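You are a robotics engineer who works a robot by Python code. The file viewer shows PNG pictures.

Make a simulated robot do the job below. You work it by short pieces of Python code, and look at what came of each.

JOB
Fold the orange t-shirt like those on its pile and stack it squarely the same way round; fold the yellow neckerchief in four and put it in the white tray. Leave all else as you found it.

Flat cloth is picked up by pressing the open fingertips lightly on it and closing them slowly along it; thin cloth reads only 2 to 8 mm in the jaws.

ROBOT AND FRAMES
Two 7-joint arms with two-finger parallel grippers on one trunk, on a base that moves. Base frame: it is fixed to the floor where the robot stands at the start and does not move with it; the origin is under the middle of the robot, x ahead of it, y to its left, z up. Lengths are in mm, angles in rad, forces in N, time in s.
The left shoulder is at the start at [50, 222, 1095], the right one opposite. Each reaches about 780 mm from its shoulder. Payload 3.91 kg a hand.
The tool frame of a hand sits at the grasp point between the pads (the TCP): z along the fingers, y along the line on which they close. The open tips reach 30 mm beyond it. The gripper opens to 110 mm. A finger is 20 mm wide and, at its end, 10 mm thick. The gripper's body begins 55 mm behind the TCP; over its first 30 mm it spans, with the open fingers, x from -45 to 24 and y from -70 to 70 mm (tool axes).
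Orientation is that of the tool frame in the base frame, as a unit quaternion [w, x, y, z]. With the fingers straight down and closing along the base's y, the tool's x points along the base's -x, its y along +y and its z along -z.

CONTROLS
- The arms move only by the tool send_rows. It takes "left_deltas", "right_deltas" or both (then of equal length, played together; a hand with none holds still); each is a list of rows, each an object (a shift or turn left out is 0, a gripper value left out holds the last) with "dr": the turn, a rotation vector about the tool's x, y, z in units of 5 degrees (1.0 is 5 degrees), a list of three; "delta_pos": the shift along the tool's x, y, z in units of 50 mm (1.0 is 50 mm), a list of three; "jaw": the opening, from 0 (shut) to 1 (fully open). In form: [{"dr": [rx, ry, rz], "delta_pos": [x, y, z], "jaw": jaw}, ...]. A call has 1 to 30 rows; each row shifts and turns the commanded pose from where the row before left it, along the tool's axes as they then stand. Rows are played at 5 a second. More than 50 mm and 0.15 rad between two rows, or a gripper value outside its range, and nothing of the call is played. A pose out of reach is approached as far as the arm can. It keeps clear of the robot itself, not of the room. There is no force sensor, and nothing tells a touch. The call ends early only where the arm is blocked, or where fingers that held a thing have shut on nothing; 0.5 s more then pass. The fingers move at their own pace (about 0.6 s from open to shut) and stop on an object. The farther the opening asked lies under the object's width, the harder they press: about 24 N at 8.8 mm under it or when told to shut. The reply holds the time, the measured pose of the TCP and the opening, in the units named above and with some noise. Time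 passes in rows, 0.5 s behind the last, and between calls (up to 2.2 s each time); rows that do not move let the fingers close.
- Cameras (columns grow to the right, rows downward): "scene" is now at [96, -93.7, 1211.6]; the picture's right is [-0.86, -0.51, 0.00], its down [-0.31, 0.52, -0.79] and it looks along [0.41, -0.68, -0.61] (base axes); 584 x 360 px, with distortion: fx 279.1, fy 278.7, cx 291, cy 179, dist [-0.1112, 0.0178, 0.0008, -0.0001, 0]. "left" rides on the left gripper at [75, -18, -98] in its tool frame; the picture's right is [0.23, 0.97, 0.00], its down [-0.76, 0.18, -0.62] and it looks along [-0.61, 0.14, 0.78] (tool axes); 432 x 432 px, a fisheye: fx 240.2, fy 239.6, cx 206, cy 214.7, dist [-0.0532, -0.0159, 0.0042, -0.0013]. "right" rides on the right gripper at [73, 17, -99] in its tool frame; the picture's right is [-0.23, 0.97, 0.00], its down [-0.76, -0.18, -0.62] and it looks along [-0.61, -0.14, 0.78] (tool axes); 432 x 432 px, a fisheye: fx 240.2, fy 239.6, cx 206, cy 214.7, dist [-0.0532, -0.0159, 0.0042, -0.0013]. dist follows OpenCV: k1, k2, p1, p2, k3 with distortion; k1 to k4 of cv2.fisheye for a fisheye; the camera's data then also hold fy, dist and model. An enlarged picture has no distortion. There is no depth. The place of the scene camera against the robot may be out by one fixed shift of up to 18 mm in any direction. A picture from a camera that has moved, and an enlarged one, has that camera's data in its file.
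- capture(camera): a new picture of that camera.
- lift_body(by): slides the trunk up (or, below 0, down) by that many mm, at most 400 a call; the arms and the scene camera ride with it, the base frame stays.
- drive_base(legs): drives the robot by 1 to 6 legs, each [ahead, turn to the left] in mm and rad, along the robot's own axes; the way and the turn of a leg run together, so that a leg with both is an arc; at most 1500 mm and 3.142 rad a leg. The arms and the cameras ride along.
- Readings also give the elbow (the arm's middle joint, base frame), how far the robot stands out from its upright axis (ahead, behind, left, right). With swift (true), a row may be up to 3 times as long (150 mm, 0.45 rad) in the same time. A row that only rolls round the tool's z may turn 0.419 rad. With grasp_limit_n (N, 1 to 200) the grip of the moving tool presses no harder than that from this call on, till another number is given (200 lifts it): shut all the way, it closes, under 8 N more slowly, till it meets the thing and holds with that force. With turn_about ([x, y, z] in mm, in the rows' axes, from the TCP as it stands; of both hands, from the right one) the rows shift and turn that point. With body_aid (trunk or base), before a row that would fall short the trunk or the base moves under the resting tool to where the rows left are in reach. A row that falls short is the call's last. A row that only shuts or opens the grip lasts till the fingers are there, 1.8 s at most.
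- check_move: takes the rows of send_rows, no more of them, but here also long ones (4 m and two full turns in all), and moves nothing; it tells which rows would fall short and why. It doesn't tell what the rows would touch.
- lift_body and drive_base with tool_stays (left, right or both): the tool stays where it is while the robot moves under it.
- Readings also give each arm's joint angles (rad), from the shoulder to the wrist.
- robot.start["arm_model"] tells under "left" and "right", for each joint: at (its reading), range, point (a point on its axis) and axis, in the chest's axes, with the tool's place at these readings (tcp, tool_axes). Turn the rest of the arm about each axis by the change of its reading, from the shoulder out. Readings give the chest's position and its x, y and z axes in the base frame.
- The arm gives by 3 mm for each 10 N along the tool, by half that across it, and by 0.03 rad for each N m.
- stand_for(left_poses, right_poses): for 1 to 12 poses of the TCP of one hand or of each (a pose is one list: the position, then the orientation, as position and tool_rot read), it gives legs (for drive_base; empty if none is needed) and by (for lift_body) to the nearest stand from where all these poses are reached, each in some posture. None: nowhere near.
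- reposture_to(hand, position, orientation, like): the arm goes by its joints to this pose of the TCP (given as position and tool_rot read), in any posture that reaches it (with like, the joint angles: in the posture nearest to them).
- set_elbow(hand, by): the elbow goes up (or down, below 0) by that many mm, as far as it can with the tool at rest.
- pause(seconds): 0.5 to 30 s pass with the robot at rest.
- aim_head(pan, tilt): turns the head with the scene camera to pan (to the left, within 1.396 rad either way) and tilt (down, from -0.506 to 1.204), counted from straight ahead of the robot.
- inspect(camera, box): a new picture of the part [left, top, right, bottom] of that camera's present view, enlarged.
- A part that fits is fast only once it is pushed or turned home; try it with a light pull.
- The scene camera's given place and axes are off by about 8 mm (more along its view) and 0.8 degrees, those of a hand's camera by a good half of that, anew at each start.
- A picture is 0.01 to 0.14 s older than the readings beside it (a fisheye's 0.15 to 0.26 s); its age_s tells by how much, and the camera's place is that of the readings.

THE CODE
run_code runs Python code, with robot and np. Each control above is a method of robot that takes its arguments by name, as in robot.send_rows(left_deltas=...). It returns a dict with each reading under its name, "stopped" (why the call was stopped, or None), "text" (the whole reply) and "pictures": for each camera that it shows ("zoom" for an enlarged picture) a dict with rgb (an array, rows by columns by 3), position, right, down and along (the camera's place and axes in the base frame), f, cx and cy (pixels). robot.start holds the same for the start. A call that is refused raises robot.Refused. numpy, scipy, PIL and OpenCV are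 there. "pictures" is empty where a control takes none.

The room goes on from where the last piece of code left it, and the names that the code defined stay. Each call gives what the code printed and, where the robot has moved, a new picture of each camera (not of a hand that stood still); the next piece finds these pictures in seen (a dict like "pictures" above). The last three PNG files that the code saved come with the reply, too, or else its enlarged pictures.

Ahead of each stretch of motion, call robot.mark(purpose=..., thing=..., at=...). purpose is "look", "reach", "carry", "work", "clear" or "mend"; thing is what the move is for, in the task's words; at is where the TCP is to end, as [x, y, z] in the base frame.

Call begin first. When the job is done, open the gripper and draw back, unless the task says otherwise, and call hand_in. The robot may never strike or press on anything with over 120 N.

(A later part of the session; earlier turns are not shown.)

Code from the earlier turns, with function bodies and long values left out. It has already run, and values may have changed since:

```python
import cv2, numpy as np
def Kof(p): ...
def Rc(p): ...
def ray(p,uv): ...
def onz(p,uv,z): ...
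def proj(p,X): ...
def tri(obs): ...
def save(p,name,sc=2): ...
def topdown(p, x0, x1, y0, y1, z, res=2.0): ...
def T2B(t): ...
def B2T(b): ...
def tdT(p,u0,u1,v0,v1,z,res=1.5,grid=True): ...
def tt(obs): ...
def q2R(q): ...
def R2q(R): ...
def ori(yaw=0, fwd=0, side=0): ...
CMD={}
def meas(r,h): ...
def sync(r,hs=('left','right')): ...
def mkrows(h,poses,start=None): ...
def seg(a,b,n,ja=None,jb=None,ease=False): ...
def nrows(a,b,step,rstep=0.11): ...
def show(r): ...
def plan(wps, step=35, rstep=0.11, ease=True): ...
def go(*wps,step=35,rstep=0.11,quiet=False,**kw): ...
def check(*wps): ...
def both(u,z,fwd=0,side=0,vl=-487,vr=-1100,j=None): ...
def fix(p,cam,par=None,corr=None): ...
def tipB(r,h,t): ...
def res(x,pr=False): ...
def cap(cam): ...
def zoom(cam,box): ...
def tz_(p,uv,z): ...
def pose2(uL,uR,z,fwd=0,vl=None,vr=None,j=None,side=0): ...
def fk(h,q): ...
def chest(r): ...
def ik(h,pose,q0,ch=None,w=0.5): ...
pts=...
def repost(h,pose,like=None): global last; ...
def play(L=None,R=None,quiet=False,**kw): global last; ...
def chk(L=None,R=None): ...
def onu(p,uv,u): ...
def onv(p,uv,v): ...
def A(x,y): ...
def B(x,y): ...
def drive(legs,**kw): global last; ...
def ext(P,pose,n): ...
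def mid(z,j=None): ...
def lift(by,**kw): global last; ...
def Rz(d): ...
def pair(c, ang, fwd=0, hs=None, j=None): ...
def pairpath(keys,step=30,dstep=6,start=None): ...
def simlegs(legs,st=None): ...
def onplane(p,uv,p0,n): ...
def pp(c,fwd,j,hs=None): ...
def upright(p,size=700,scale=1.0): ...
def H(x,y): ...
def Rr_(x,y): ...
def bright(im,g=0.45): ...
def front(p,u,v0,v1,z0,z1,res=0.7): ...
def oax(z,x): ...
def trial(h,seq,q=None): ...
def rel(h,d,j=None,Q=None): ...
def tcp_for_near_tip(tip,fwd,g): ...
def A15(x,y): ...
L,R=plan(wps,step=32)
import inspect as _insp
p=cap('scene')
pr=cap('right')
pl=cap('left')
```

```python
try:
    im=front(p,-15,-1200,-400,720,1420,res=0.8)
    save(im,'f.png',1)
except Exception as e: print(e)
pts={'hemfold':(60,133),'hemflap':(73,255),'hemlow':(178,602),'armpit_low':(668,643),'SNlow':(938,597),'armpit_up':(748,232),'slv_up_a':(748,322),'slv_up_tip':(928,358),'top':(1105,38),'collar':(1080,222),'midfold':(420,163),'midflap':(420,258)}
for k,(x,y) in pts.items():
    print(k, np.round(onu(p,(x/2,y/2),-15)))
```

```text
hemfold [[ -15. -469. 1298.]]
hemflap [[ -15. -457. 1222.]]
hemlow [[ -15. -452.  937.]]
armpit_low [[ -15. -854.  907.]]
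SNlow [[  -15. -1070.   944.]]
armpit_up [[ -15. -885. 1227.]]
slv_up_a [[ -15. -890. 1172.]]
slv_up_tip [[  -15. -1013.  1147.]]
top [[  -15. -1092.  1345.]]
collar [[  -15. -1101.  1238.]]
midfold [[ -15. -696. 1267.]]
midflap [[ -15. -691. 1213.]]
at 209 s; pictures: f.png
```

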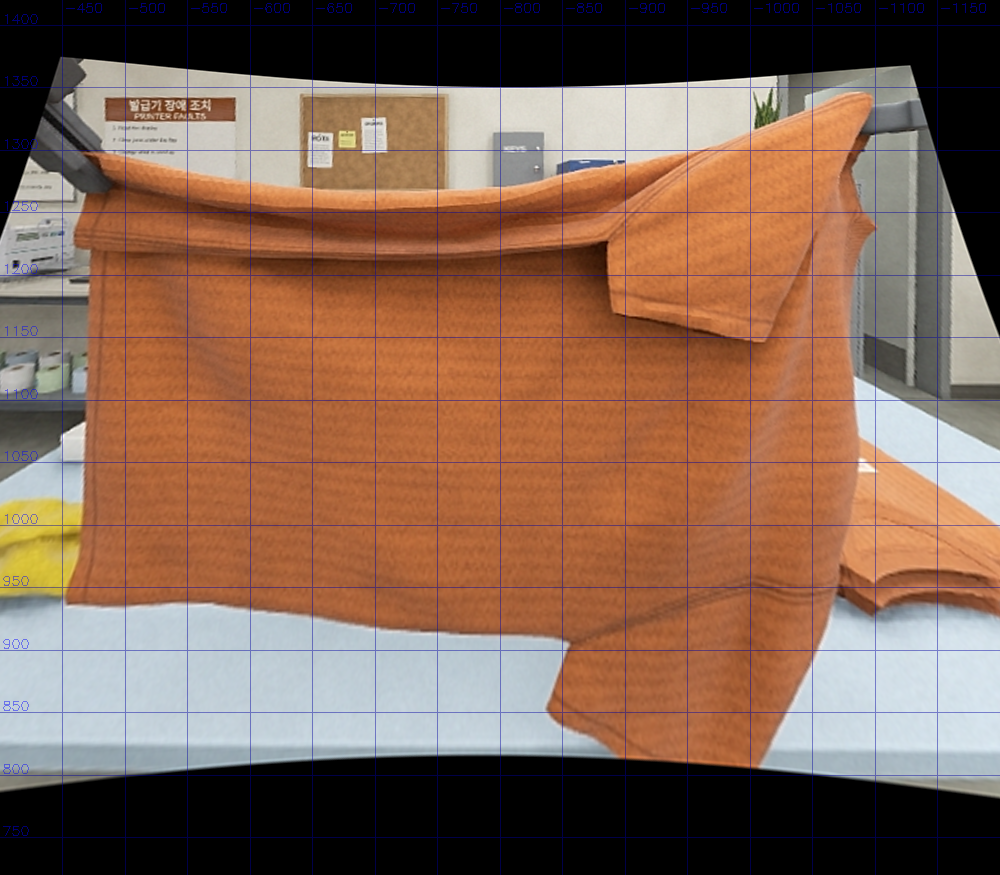

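```python
for k,(a,b) in {'hemfold':((60,133),(430,272)),'hemflap':((73,255),(305,243)),'hemlow':((178,602),(112,149))}.items():
    print(k, tt([(p,(a[0]/2,a[1]/2)),(pl,(b[0]/2,b[1]/2))]))
print('collar', tt([(p,(1080/2,222/2)),(pr,(165/2,170/2))]))
z=zoom('scene',[0,20,100,140]); save(z,'z1.png',1)
z2=zoom('scene',[484,10,584,130]); save(z2,'z2.png',1)
z3=zoom('left',[120,100,260,240]); save(z3,'z3.png',1)
```

```text
hemfold (array([ -10. , -456.4, 1290.4]), [9.8, 9.8])
hemflap (array([ -14.3, -460.3, 1225. ]), [3.6, 3.6])
hemlow (array([  -9. , -449.6,  933.8]), [2.4, 2.4])
collar (array([    6.3, -1119.9,  1241.9]), [5.8, 5.8])
at 209 s; pictures: z1.png, z2.png, z3.png
```

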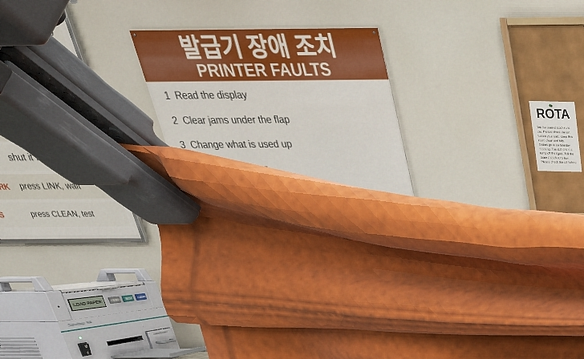

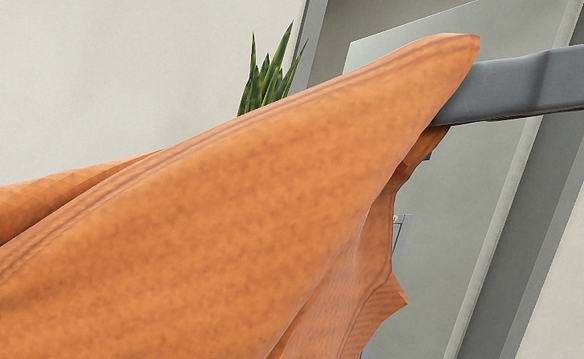

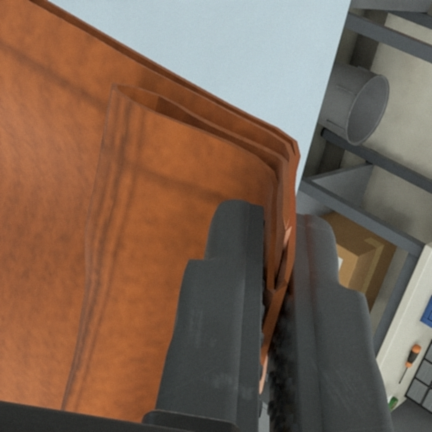

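```python
from scipy.spatial.transform import Rotation as Rot
np.set_printoptions(precision=2,suppress=True)
def rollz(Q,deg): return Q@Rot.from_rotvec([0,0,np.radians(deg)]).as_matrix()
def QRr(z,roll): return rollz(oax(z,[0,0,-1]),roll)
def tcp(tip,Q): return np.array(tip,float)-30*Q[:,2]
QR1=QRr([.35,.85,-.4],-120); QR2=QRr([.40,.48,-.78],-110)
print(QR1,QR2)
for zc in (1119,1020):
  for ub in (-230,):
    print('chest',zc,'base',ub)
    trial('right',[('low',(-499,-793,zc),tcp([-15,-1008,1140],QR1),QR1),
      ('drv',(ub,-793,zc),tcp([255,-1008,1140],QR1),QR1),
      ('slack',(ub,-793,zc),tcp([248,-1010,995],QR1),QR1),
      ('end',(ub,-793,zc),tcp([453,-1010,820],QR2),QR2),
      ('pinch',(ub,-793,zc),[40,-915,830],ori(90,0)),
      ('fold',(ub,-793,zc),[400,-915,850],ori(90,25))])
    trial('left',[('low',(-499,-793,zc),tcp([-15,-409,1061],ori(-90,35)),ori(-90,35)),
      ('drv',(ub,-793,zc),tcp([255,-409,1061],ori(-90,35)),ori(-90,35)),
      ('end',(ub,-793,zc),tcp([443,-409,810],ori(-90,20)),ori(-90,20)),
      ('end2',(ub,-793,zc),tcp([468,-409,845],ori(-90,28)),ori(-90,28)),
      ('pinch',(ub,-793,zc),[125,-409,830],ori(-90,0)),
      ('fold',(ub,-793,zc),[310,-409,850],ori(-90,10))])
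```

```text
[[ 0.88  0.33  0.35]
 [-0.15 -0.51  0.85]
 [ 0.46 -0.79 -0.4 ]] [[ 0.89 -0.21  0.4 ]
 [-0.4  -0.78  0.48]
 [ 0.21 -0.59 -0.78]]
chest 1119 base -230
  right low [ 0.91  0.83 -0.12  1.71  1.85 -1.51 -2.6 ] err 0 [ -277. -1234.  1010.]
  right drv [ 0.91  0.83 -0.13  1.71  1.84 -1.51 -2.6 ] err 0 [   -8. -1233.  1010.]
  right slack [ 0.42  0.8   0.    1.79  1.79 -1.36 -2.9 ] err 0 [  -76. -1228.   938.]
  right end [ 1.07  0.35 -0.53  0.64  1.16 -1.19 -2.88] err 0 [   76. -1107.   997.]
  right pinch [ 0.57  0.61 -0.99  2.36  0.91 -2.   -0.22] err 0 [  -34. -1173.   912.]
  right fold [ 1.08  0.27 -0.99  1.11  0.69 -1.37 -0.9 ] err 0 [   83. -1077.   993.]
  left low [ 2.44  1.37 -2.12  1.92  1.52 -1.27 -1.02] err 0 [-391. -283. 1171.]
  left drv [ 2.44  1.36 -2.12  1.92  1.52 -1.27 -1.02] err 0 [-122. -283. 1172.]
  left end [ 1.47  0.48 -1.96  0.44  1.96 -0.96 -1.66] err 0 [  90. -449. 1084.]
  left end2 [ 1.54  0.54 -1.97  0.56  1.92 -0.84 -1.59] err 0 [  84. -433. 1102.]
  left pinch [ 1.9   1.38 -2.29  1.96  1.48 -1.19 -1.  ] err 0 [-110. -281. 1129.]
  left fold [ 1.73  0.91 -2.13  1.29  1.74 -1.02 -1.23] err 0 [  15. -346. 1140.]
chest 1020 base -230
  right low [ 1.3   0.79 -0.25  1.53  1.86 -1.64 -2.48] err 0 [ -238. -1222.   980.]
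  right drv [ 1.3   0.78 -0.25  1.52  1.86 -1.64 -2.48] err 0 [   31. -1222.   981.]
  right slack [ 0.72  0.86 -0.07  1.78  1.85 -1.45 -2.68] err 0 [  -36. -1240.   886.]
  right end [ 1.19  0.43 -0.61  0.8   1.22 -1.34 -2.7 ] err 0 [   82. -1128.   934.]
  right pinch [ 1.05  0.64 -1.05  2.43  1.42 -2.    0.08] err 0 [   40. -1179.   904.]
  right fold [ 1.35  0.34 -1.16  1.17  0.95 -1.47 -0.83] err 0 [  102. -1096.   966.]
  left low [ 2.55  1.22 -2.02  1.72  1.68 -1.46 -1.1 ] err 0 [-375. -298. 1114.]
  left drv [ 2.55  1.22 -2.02  1.72  1.68 -1.45 -1.1 ] err 0 [-106. -298. 1115.]
  left end [ 1.69  0.56 -2.    0.6   1.93 -1.11 -1.57] err 0 [  81. -428. 1043.]
  left end2 [ 1.74  0.58 -1.98  0.64  1.9  -1.01 -1.55] err 0 [  77. -423. 1055.]
  left pinch [ 2.15  1.45 -2.18  2.02  1.61 -1.51 -1.03] err 0 [-131. -277. 1038.]
  left fold [ 1.93  0.94 -2.09  1.33  1.77 -1.25 -1.24] err 0 [  -0. -340. 1078.]
at 209 s; pictures: none, as the robot has not moved
```

```python
QR1=QRr([.35,.85,-.4],-112); QR2=QRr([.40,.48,-.78],-108)
QL1=ori(-90,35)
L,R=plan([dict(left=(tcp([-40,-409,1061],QL1),QL1),right=(tcp([-40,-1005,1140],QR1),QR1))],step=30,rstep=0.12)
print(len(L)); c=chk(L,R)
# spacing of the tips along the way
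def simrows(h,rows):
    P,Q=CMD[h]; P=P.copy(); Q=Q.copy(); out=[]
    for rw in rows:
        P=P+Q@np.array(rw.get('delta_pos',[0,0,0]))*50
        Q=Q@Rot.from_rotvec(np.radians(5)*np.array(rw.get('dr',[0,0,0]))).as_matrix()
        out.append((P.copy(),Q.copy()))
    return out
def tipgap(L,R):
    a=simrows('left',L); b=simrows('right',R)
    return np.round([np.linalg.norm((x[0]+30*x[1][:,2])-(y[0]+30*y[1][:,2])) for x,y in zip(a,b)])
print(tipgap(L,R))
```

```text
17
every row is in reach
Traceback (most recent call last):
  File "code100", line 16, in <module>
    print(tipgap(L,R))
          ~~~~~~^^^^^
  File "code100", line 14, in tipgap
    a=simrows('left',L); b=simrows('right',R)
  File "code100", line 9, in simrows
    P=P+Q@np.array(rw.get('delta_pos',[0,0,0]))*50
                   ^^^^^^
AttributeError: 'tuple' object has no attribute 'get'
at 209 s; pictures: scene
```

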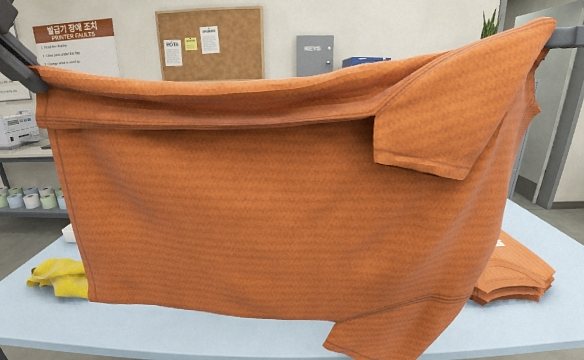

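```python
print(L[0])
def tipgap(L,R):
    return np.round([np.linalg.norm((x[0]+30*x[1][:,2])-(y[0]+30*y[1][:,2])) for x,y in zip(L,R)])
print(tipgap(L,R))
print(np.round([x[0] for x in R]))
```

```text
(array([ -30.94, -477.56, 1292.62]), array([[-0.  ,  0.65,  0.76],
       [ 1.  ,  0.  ,  0.  ],
       [-0.  ,  0.76, -0.65]]), None)
[594. 594. 594. 595. 595. 595. 596. 596. 597. 597. 598. 598. 599. 600. 600. 601. 601.]
[[  -31. -1098.  1324.]
 [  -32. -1095.  1316.]
 [  -33. -1091.  1307.]
 [  -34. -1087.  1297.]
 [  -35. -1083.  1285.]
 [  -37. -1078.  1273.]
 [  -38. -1073.  1260.]
 [  -39. -1068.  1248.]
 [  -41. -1063.  1234.]
 [  -42. -1058.  1221.]
 [  -44. -1053.  1209.]
 [  -45. -1048.  1197.]
 [  -47. -1043.  1185.]
 [  -48. -1039.  1175.]
 [  -49. -1036.  1166.]
 [  -50. -1033.  1158.]
 [  -50. -1030.  1152.]]
at 209 s; pictures: none, as the robot has not moved
```

```python
robot.mark(purpose='work',thing='orange t-shirt',at=[float(x) for x in T2B(R[-1][0])])
r=play(L,R)
robot.aim_head(pan=0,tilt=0.7)
p=cap('scene'); save(p,'s.png',2)
```

```text
NOTE ["left joints allow a turn about the tool's z of: [1.92, -4.014]", "right joints allow a turn about the tool's z of: [5.585, -0.524]"]
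left at [ -58.94 -408.98 1084.1 ] err [-1.74  0.02 -1.47] rot err 0.009 gap 4.3 q [2.384, 1.464, -2.004, 2.023, 1.484, -1.351, -0.998] elbow [-407.86 -275.84 1149.  ]
right at [  -49.81 -1030.84  1151.5 ] err [ 0.67 -0.4  -0.47] rot err 0.008 gap 2.5 q [0.831, 0.857, -0.047, 1.815, 1.866, -1.51, -2.403] elbow [ -291.25 -1238.71  1002.  ]
t 212.9 base [-499.46 -793.67] hd -0.002 chest [-498.76 -792.12 1119.  ] stopped None
at 214 s; pictures: scene, right, left, s.png
```

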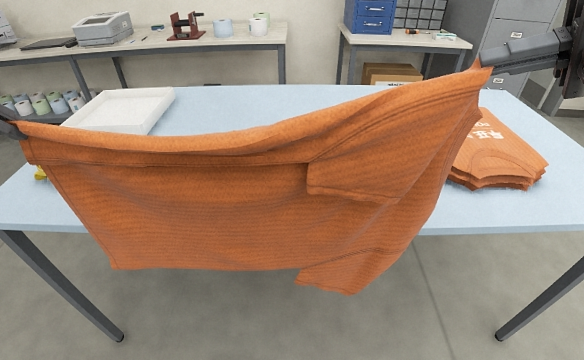

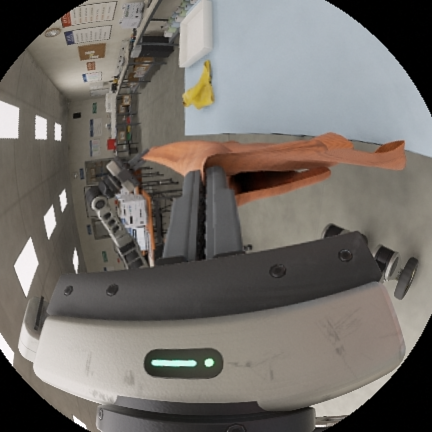

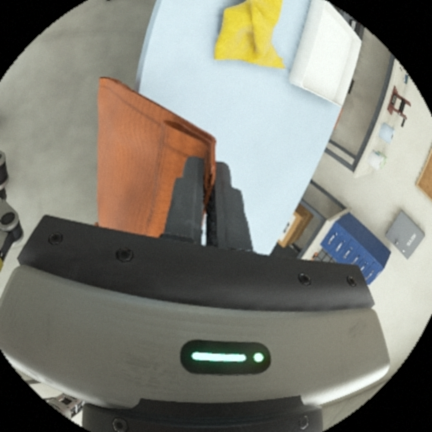

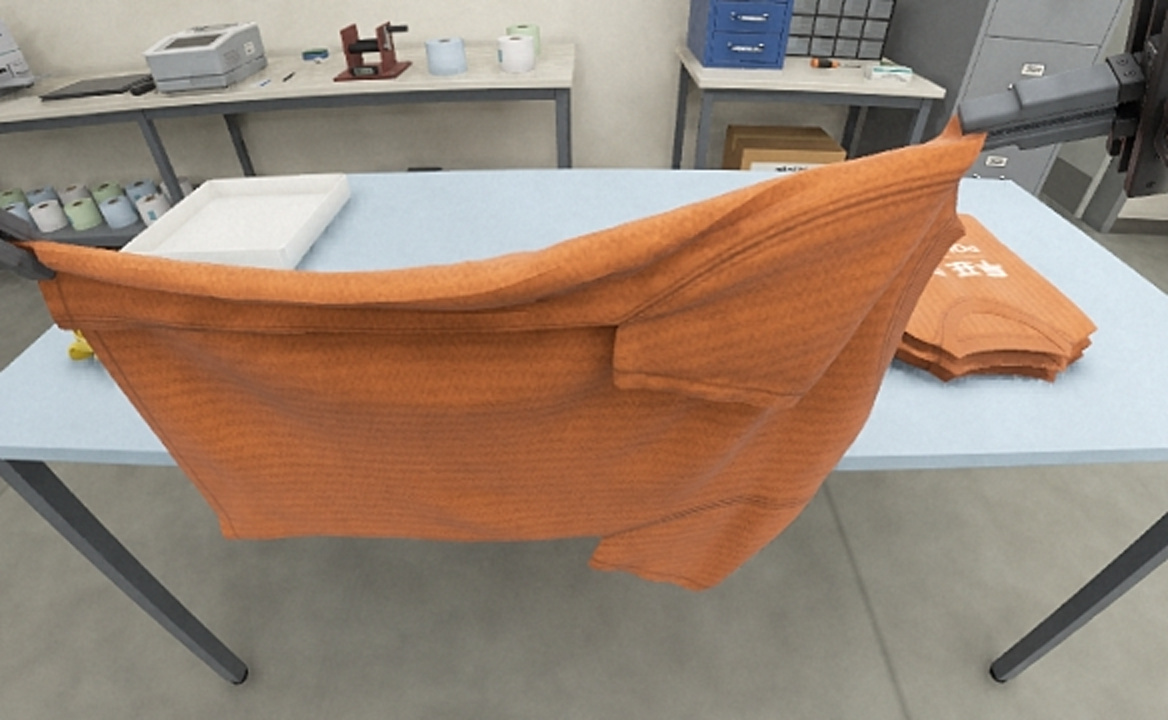

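```python
z=zoom('scene',[440,25,560,115]); save(z,'z1.png',1)
z2=zoom('right',[140,120,280,260]); save(z2,'z2.png',2)
im=front(p,-40,-1130,-330,580,1220,res=0.8); save(im,'f.png',1)
```

```text
at 214 s; pictures: z1.png, z2.png, f.png
```

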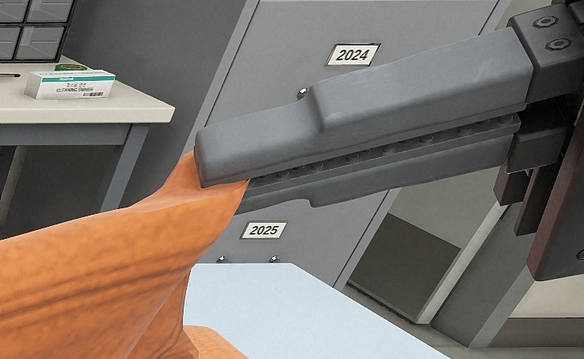

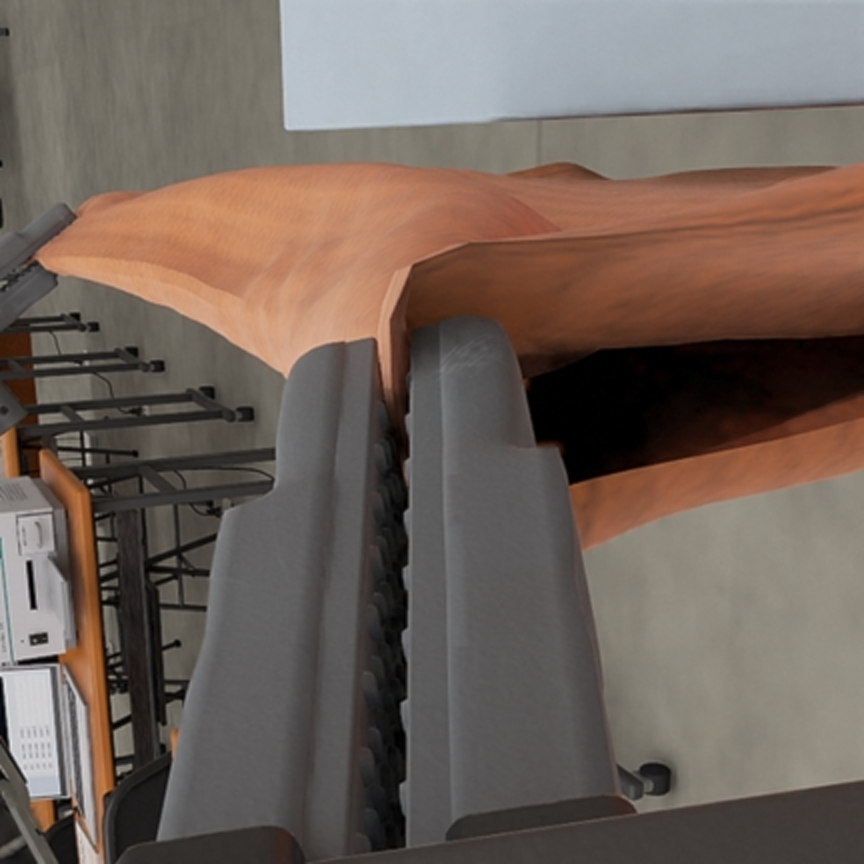

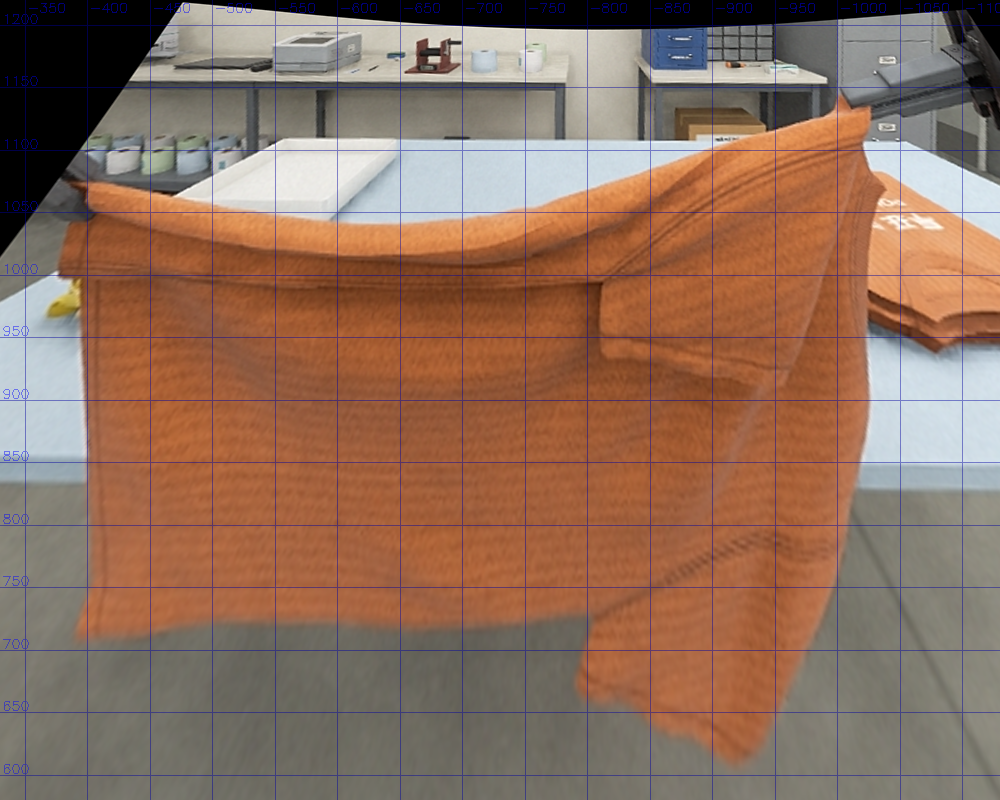

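```python
r=go(dict(left=(tcp([-15,-407,1061],QL1),QL1),right=(tcp([-15,-1018,1125],QR1),QR1),n=4))
robot.mark(purpose='work',thing='orange t-shirt',at=[float(x) for x in T2B(tcp([260,-1018,1125],QR1))])
r=drive([[277,0.002]])
p=cap('scene'); save(p,'s.png',2)
print(CMD)
```

```text
NOTE ["left joints allow a turn about the tool's z of: [1.92, -4.014]", "right joints allow a turn about the tool's z of: [5.76, -0.524]"]
left at [ -33.33 -406.9  1084.3 ] err [-1.12  0.1  -1.27] rot err 0.009 gap 4.3 q [2.443, 1.377, -2.126, 1.929, 1.508, -1.271, -1.016] elbow [-393.1  -280.96 1169.  ]
right at [  -23.95 -1043.84  1136.  ] err [ 1.53 -0.4  -0.97] rot err 0.010 gap 2.5 q [0.845, 0.843, -0.091, 1.702, 1.855, -1.511, -2.508] elbow [ -286.92 -1236.01  1002.  ]
t 215.6 base [-499.46 -793.67] hd -0.002 chest [-498.76 -792.12 1119.  ] stopped None
left at [ 241.   -406.47 1084.6 ] err [0. 0. 0.] rot err 0.000 gap 4.3 q [2.443, 1.377, -2.126, 1.929, 1.508, -1.271, -1.016] elbow [-119.34 -281.28 1169.  ]
right at [  251.1  -1043.04  1136.  ] err [0. 0. 0.] rot err 0.000 gap 2.5 q [0.845, 0.845, -0.091, 1.703, 1.855, -1.51, -2.508] elbow [  -11.29 -1235.63  1002.  ]
t 218.0 base [-223.63 -791.83] hd 0.001 chest [-223.84 -792.12 1119.  ] stopped None
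{'left': (array([ 241.  , -406.47, 1084.6 ]), array([[-0.01,  0.82,  0.58],
       [ 1.  ,  0.01,  0.  ],
       [-0.  ,  0.58, -0.82]])), 'right': (array([  251.1 , -1043.04,  1136.  ]), array([[ 0.92,  0.2 ,  0.35],
       [-0.22, -0.48,  0.85],
       [ 0.34, -0.85, -0.4 ]]))}
at 218 s; pictures: scene, right, left, s.png
```

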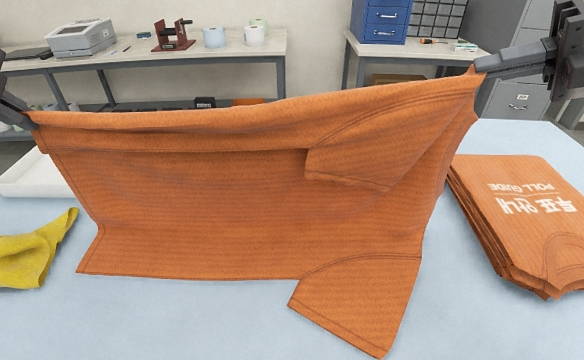

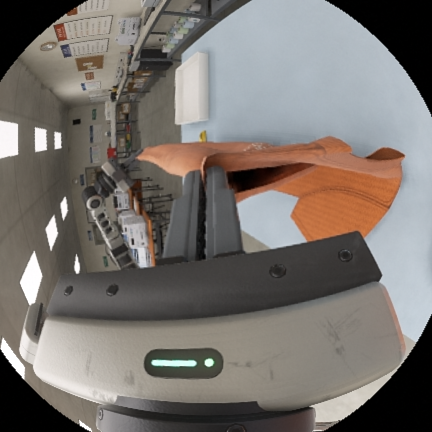

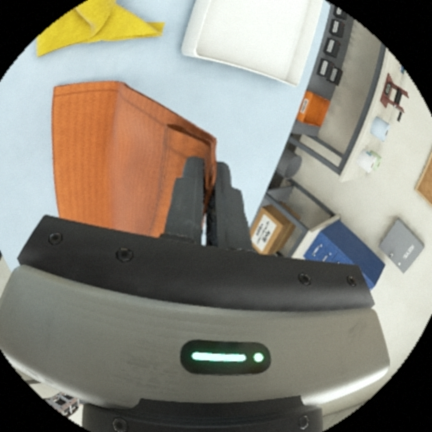

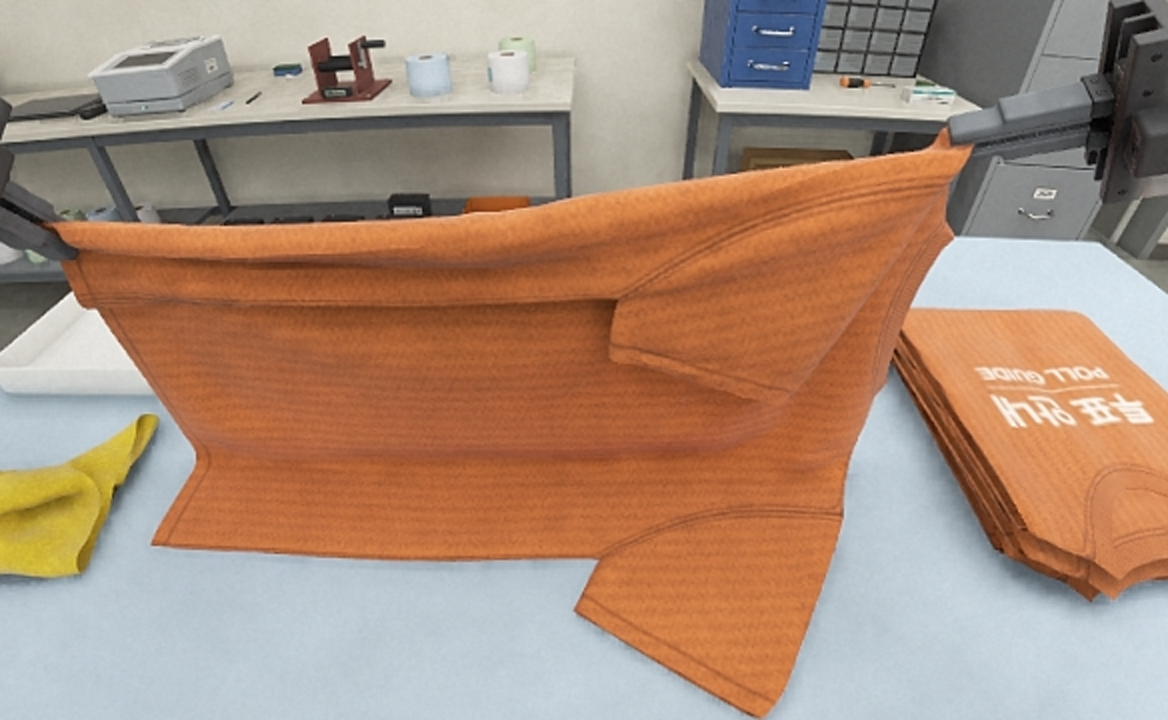

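```python
for k,(x,y) in {'hem':(152,545),'mid':(400,558),'armpit':(598,559),'slv_in':(574,610),'tip':(762,717),'SN':(842,516),'bend':(195,460)}.items():
    print(k,np.round(tz_(p,(x/2,y/2),803)))
im=tdT(p,-20,500,-1200,-280,803,res=1.0); save(im,'t.png',1)
pr=cap('right'); pl=cap('left')
print('sleeve tip up',tt([(p,(780/2,405/2)),(pr,(331,161))]))
```

```text
hem [[ 166. -394.  803.]]
mid [[ 163. -630.  803.]]
armpit [[ 164. -798.  803.]]
slv_in [[ 119. -779.  803.]]
tip [[  39. -910.  803.]]
SN [[  203. -1021.   803.]]
bend [[ 267. -384.  803.]]
sleeve tip up (array([ 262.61, -952.19,  894.13]), [7.4, 7.4])
at 220 s; pictures: t.png
```

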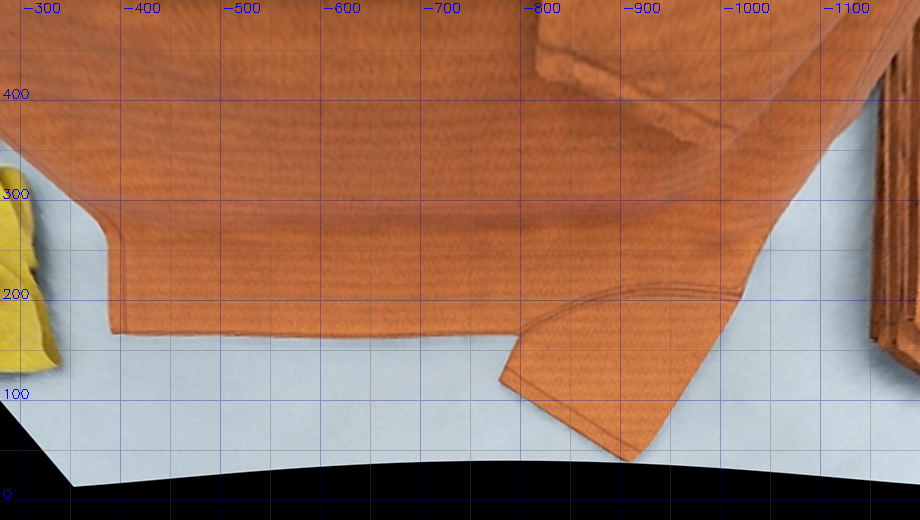

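```python
QL1=CMD['left'][1]; QR1b=CMD['right'][1]
r=go(dict(left=(tcp([260,-407,1003],QL1),QL1),right=(tcp([262,-1019,1040],QR1b),QR1b),n=5))
r=drive([[60,0]])
QL2=ori(-90,22); QR2=QRr([.40,.50,-.77],-106)
L,R=plan([dict(left=(tcp([455,-409,862],ori(-90,25)),ori(-90,25)),right=(tcp([470,-1021,875],QRr([.40,.58,-.70],-108)),QRr([.40,.58,-.70],-108)))],step=25)
print(len(L),tipgap(L,R)); c=chk(L,R)
robot.mark(purpose='work',thing='orange t-shirt',at=[float(x) for x in T2B(R[-1][0])])
if 'every row' in c['text']: r=play(L,R)
p=cap('scene'); save(p,'s.png',2)
```

```text
NOTE ["left joints allow a turn about the tool's z of: [1.92, -3.84]", "right joints allow a turn about the tool's z of: [5.934, -0.349]"]
left at [ 242.  -407.7 1028.2] err [-0.65 -0.65  0.72] rot err 0.000 gap 4.3 q [2.327, 1.428, -2.166, 1.991, 1.391, -1.148, -0.965] elbow [-122.98 -277.31 1151.  ]
right at [  250.69 -1043.94  1051.9 ] err [-0.8   0.51  0.  ] rot err 0.000 gap 2.5 q [0.562, 0.82, -0.012, 1.754, 1.819, -1.426, -2.676] elbow [  -48.17 -1231.38   958.  ]
t 222.1 base [-223.09 -791.84] hd 0.001 chest [-223.49 -792.2  1119.  ] stopped None
left at [ 300.32 -407.59 1027.9 ] err [0. 0. 0.] rot err 0.000 gap 4.3 q [2.325, 1.428, -2.166, 1.991, 1.391, -1.148, -0.965] elbow [ -65.04 -277.88 1151.  ]
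right at [  309.16 -1044.53  1052.4 ] err [0. 0. 0.] rot err 0.000 gap 2.5 q [0.564, 0.822, -0.012, 1.752, 1.82, -1.428, -2.676] elbow [    9.77 -1231.96   958.  ]
t 223.4 base [-165.95 -789.18] hd 0.007 chest [-165.17 -792.1  1119.  ] stopped None
9 [612. 612. 612. 612. 612. 612. 612. 612. 612.]
every row is in reach
NOTE ["left joints allow a turn about the tool's z of: [1.745, -4.363]", "right joints allow a turn about the tool's z of: [6.283, -0.175]"]
left at [ 442.22 -408.86  888.9 ] err [-0.11  0.14 -0.29] rot err 0.005 gap 4.3 q [1.759, 0.853, -2.117, 1.194, 1.702, -0.827, -1.236] elbow [  90.92 -356.89 1147.  ]
right at [  457.41 -1038.26   896.2 ] err [-0.51  0.26  0.06] rot err 0.001 gap 2.5 q [0.899, 0.55, -0.452, 1.091, 1.314, -1.306, -2.761] elbow [   98.8 -1162.    972. ]
t 226.0 base [-165.63 -789.17] hd 0.007 chest [-165.3  -792.04 1118.4 ] stopped None
at 226 s; pictures: scene, right, left, s.png
```

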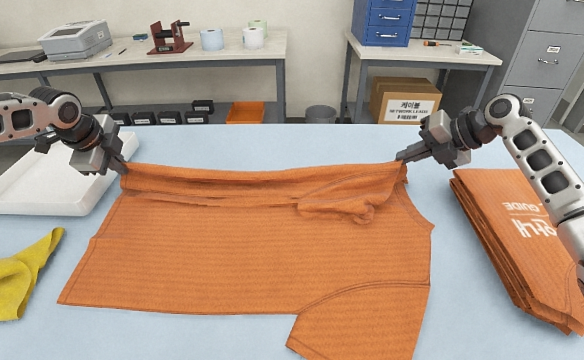

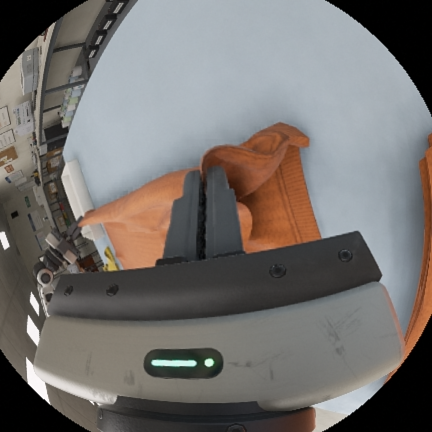

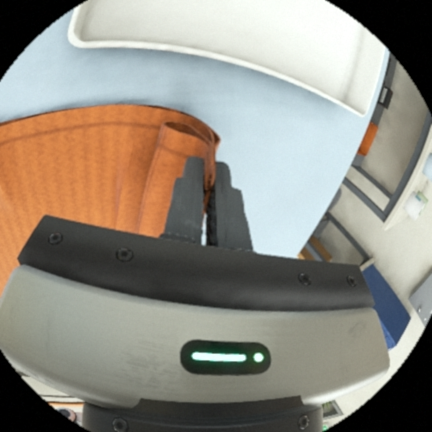

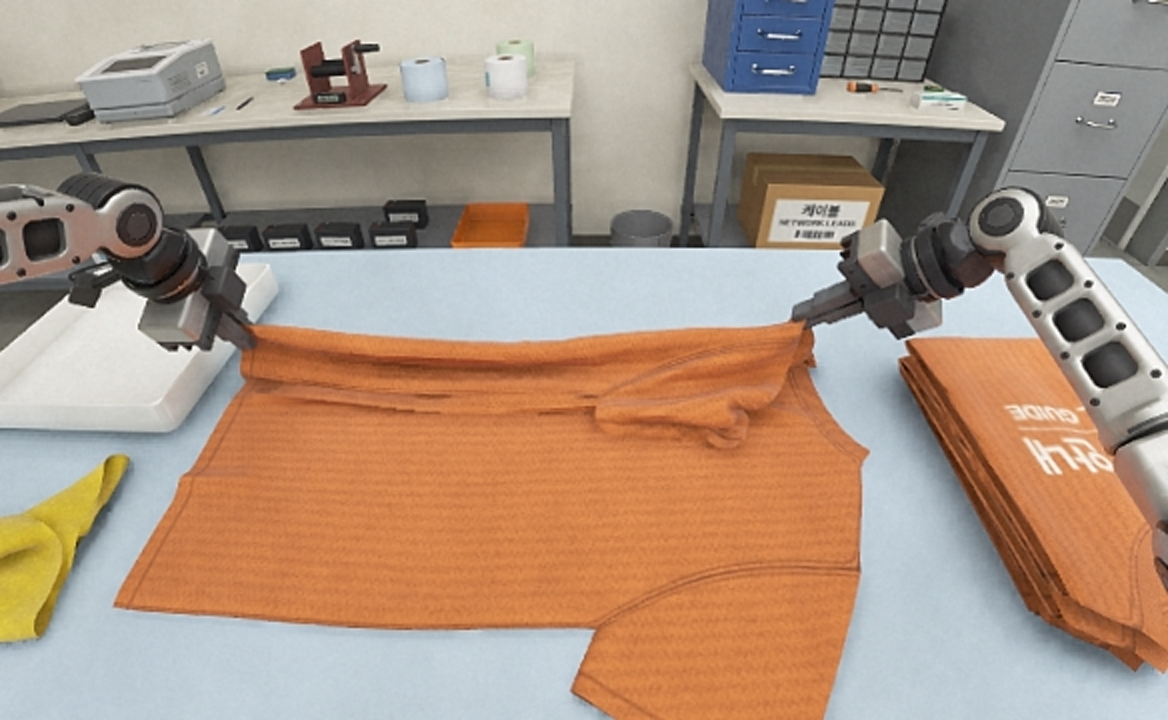

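```python
z=zoom('scene',[280,140,440,240]); save(z,'z1.png',2)
z2=zoom('scene',[100,140,300,260]); save(z2,'z2.png',2)
im=tdT(p,100,620,-1200,-280,806,res=1.0); save(im,'t.png',1)
```

```text
at 227 s; pictures: z1.png, z2.png, t.png
```

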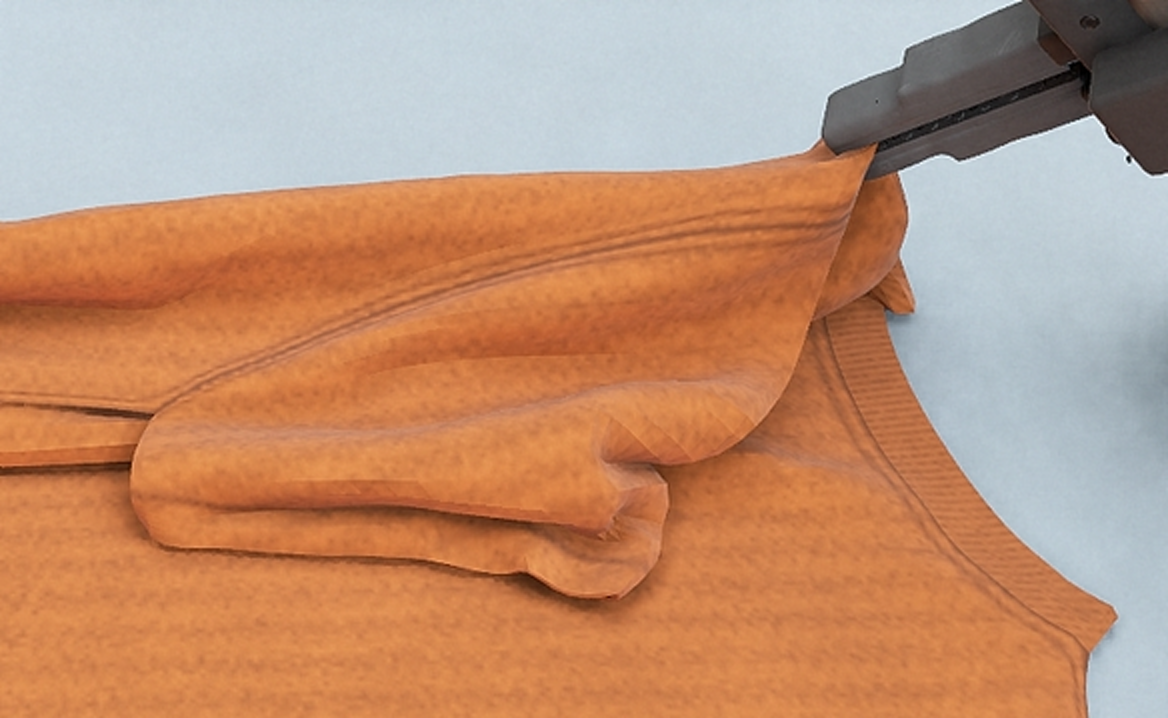

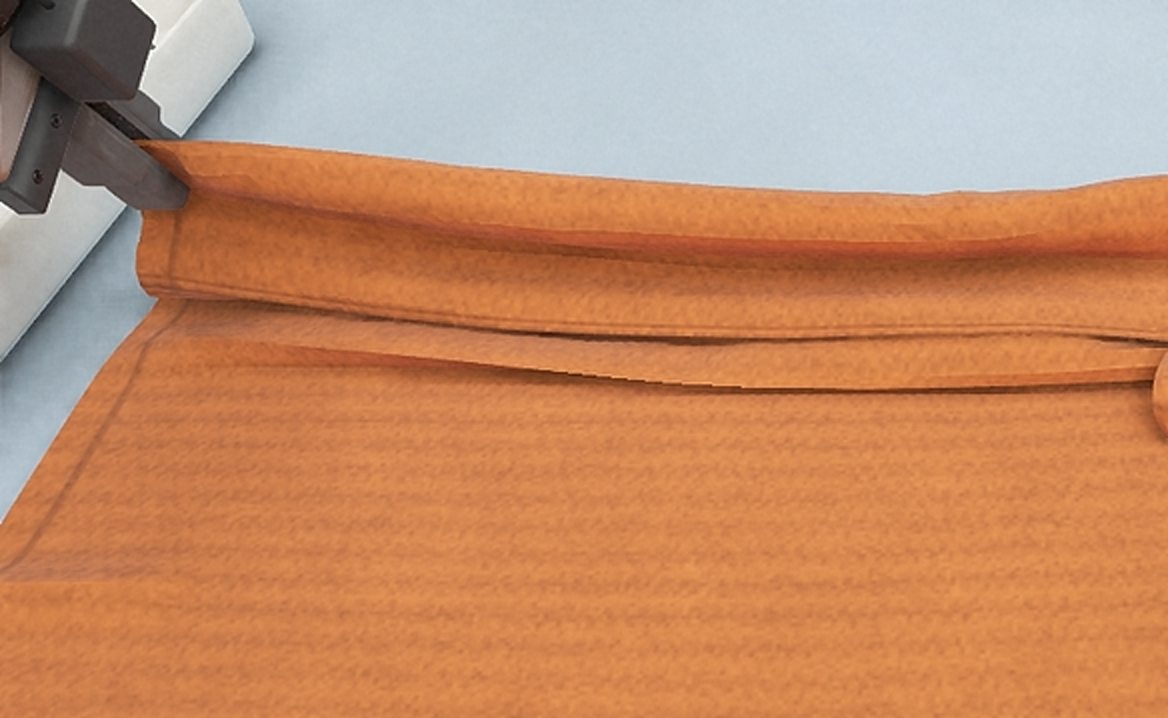

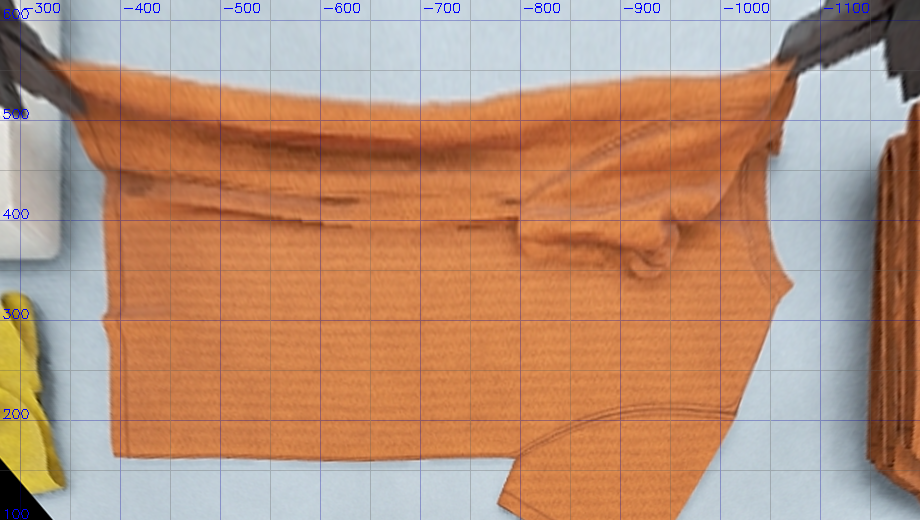

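```python
QL1=ori(-90,20); QR1=QRr([.35,.80,-.48],-108)
L,R=plan([dict(left=(tcp([345,-408,1000],QL1),QL1),right=(tcp([360,-1020,1040],QR1),QR1)),
          dict(left=(tcp([270,-408,1030],ori(-90,10)),ori(-90,10)),right=(tcp([265,-1020,1075],QR1),QR1))],step=32)
print(len(L),tipgap(L,R)); c=chk(L,R)
robot.mark(purpose='mend',thing='orange t-shirt',at=[float(x) for x in T2B(R[-1][0])])
if 'every row' in c['text']: r=play(L,R)
p=cap('scene'); save(p,'s.png',2)
z2=zoom('right',[180,100,420,260]); save(z2,'z2.png',2)
```

```text
10 [612. 612. 613. 613. 613. 613. 613. 614. 614. 614.]
every row is in reach
NOTE ["left joints allow a turn about the tool's z of: [1.92, -4.014]", "right joints allow a turn about the tool's z of: [5.585, -0.524]"]
left at [ 264.71 -408.11 1059.1 ] err [-0.08 -0.11 -0.44] rot err 0.005 gap 4.3 q [2.347, 1.243, -2.087, 1.765, 1.763, -1.59, -1.096] elbow [ -28.02 -293.84 1190.  ]
right at [  254.45 -1043.7   1089.  ] err [-0.02  0.39 -0.45] rot err 0.002 gap 2.5 q [0.534, 0.922, 0.105, 1.965, 1.85, -1.501, -2.391] elbow [   -7.16 -1252.24   975.  ]
t 229.3 base [-165.63 -789.17] hd 0.007 chest [-164.85 -792.08 1118.2 ] stopped None
at 230 s; pictures: scene, right, left, s.png, z2.png
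```

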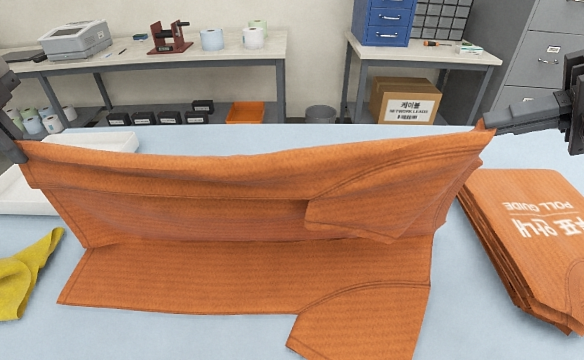

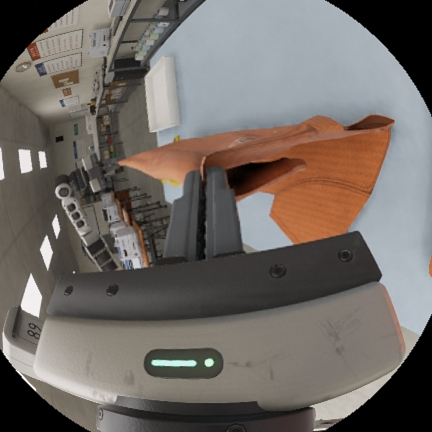

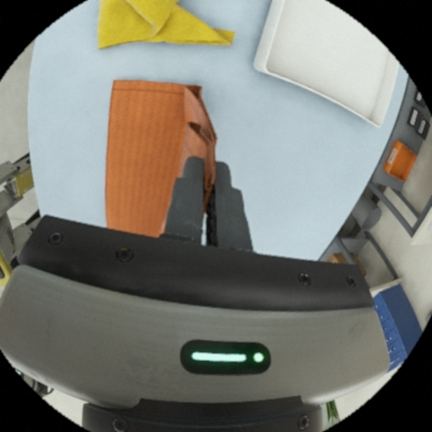

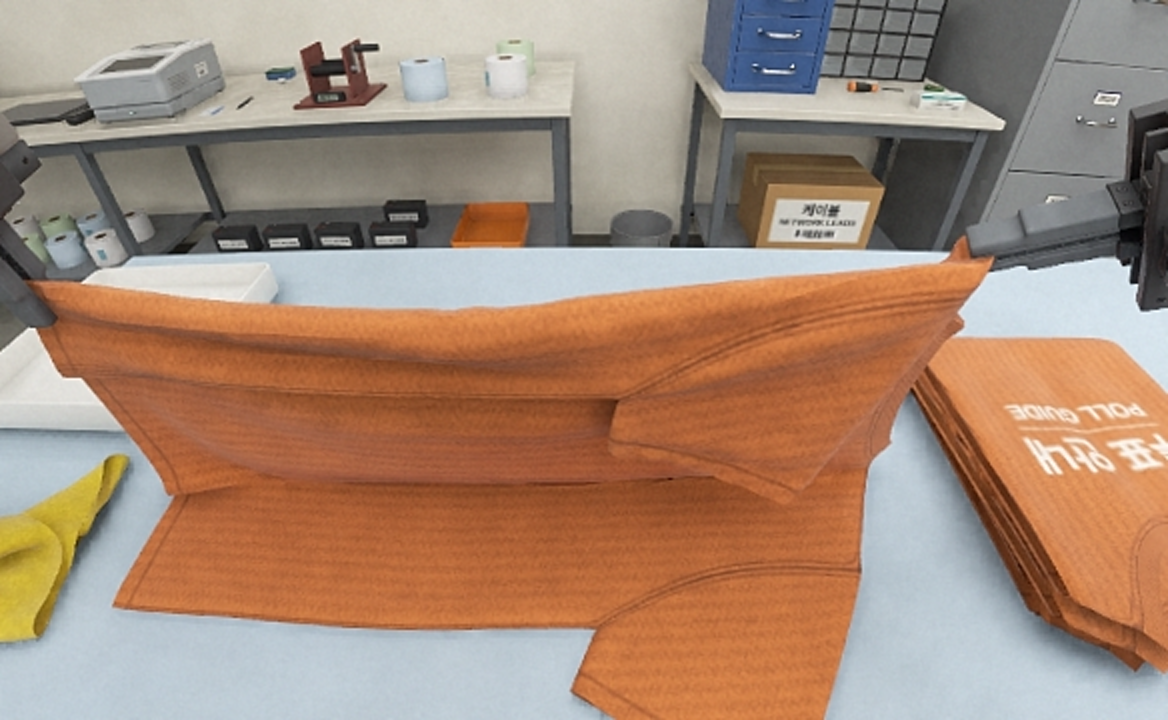

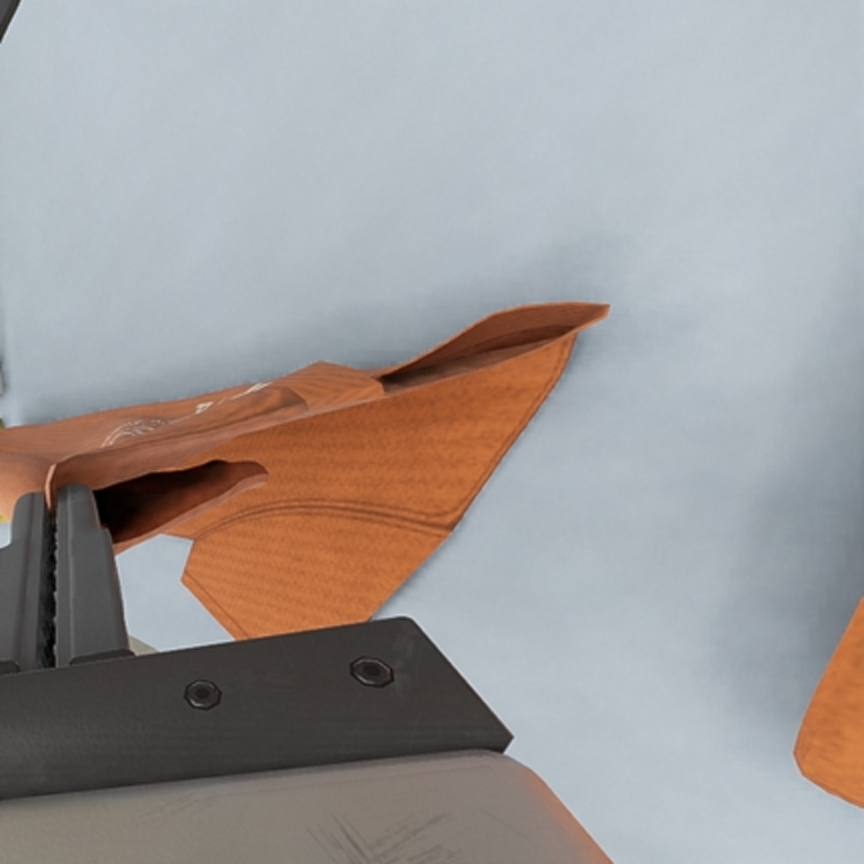

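```python
QL1=ori(-90,10)
def W2(l,r,fl,QR,n=None):
    d=dict(left=(tcp([l[0],-408,800+l[1]],ori(-90,fl)),ori(-90,fl)),right=(tcp([r[0],-1020,800+r[1]],QR),QR))
    if n: d['n']=n
    return d
L,R=plan([W2((305,205),(305,228),10,QR1,2),W2((355,192),(360,212),10,QR1,2),W2((385,172),(390,190),10,QR1,2)],ease=False)
print(len(L),tipgap(L,R)); c=chk(L,R)
robot.mark(purpose='work',thing='orange t-shirt',at=[float(x) for x in T2B(R[-1][0])])
if 'every row' in c['text']: r=play(L,R)
p=cap('scene'); save(p,'s.png',2)
z=zoom('scene',[280,150,460,270]); save(z,'z1.png',2)
```

```text
6 [613. 612. 612. 612. 612. 612.]
every row is in reach
NOTE ["left joints allow a turn about the tool's z of: [1.745, -4.363]", "right joints allow a turn about the tool's z of: [5.76, -0.175]"]
left at [ 379.86 -408.46 1000.9 ] err [ 0.07 -0.46 -0.64] rot err 0.005 gap 4.3 q [2.039, 0.908, -2.101, 1.278, 1.836, -1.34, -1.281] elbow [  64.21 -345.6  1199.  ]
right at [  379.55 -1043.82  1005.  ] err [0.09 0.27 0.55] rot err 0.001 gap 2.5 q [0.749, 0.695, -0.187, 1.449, 1.642, -1.461, -2.756] elbow [   56.99 -1201.3    963.  ]
t 233.6 base [-165.63 -789.17] hd 0.007 chest [-165.17 -792.1  1118.9 ] stopped None
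at 235 s; pictures: scene, right, left, s.png, z1.png
```

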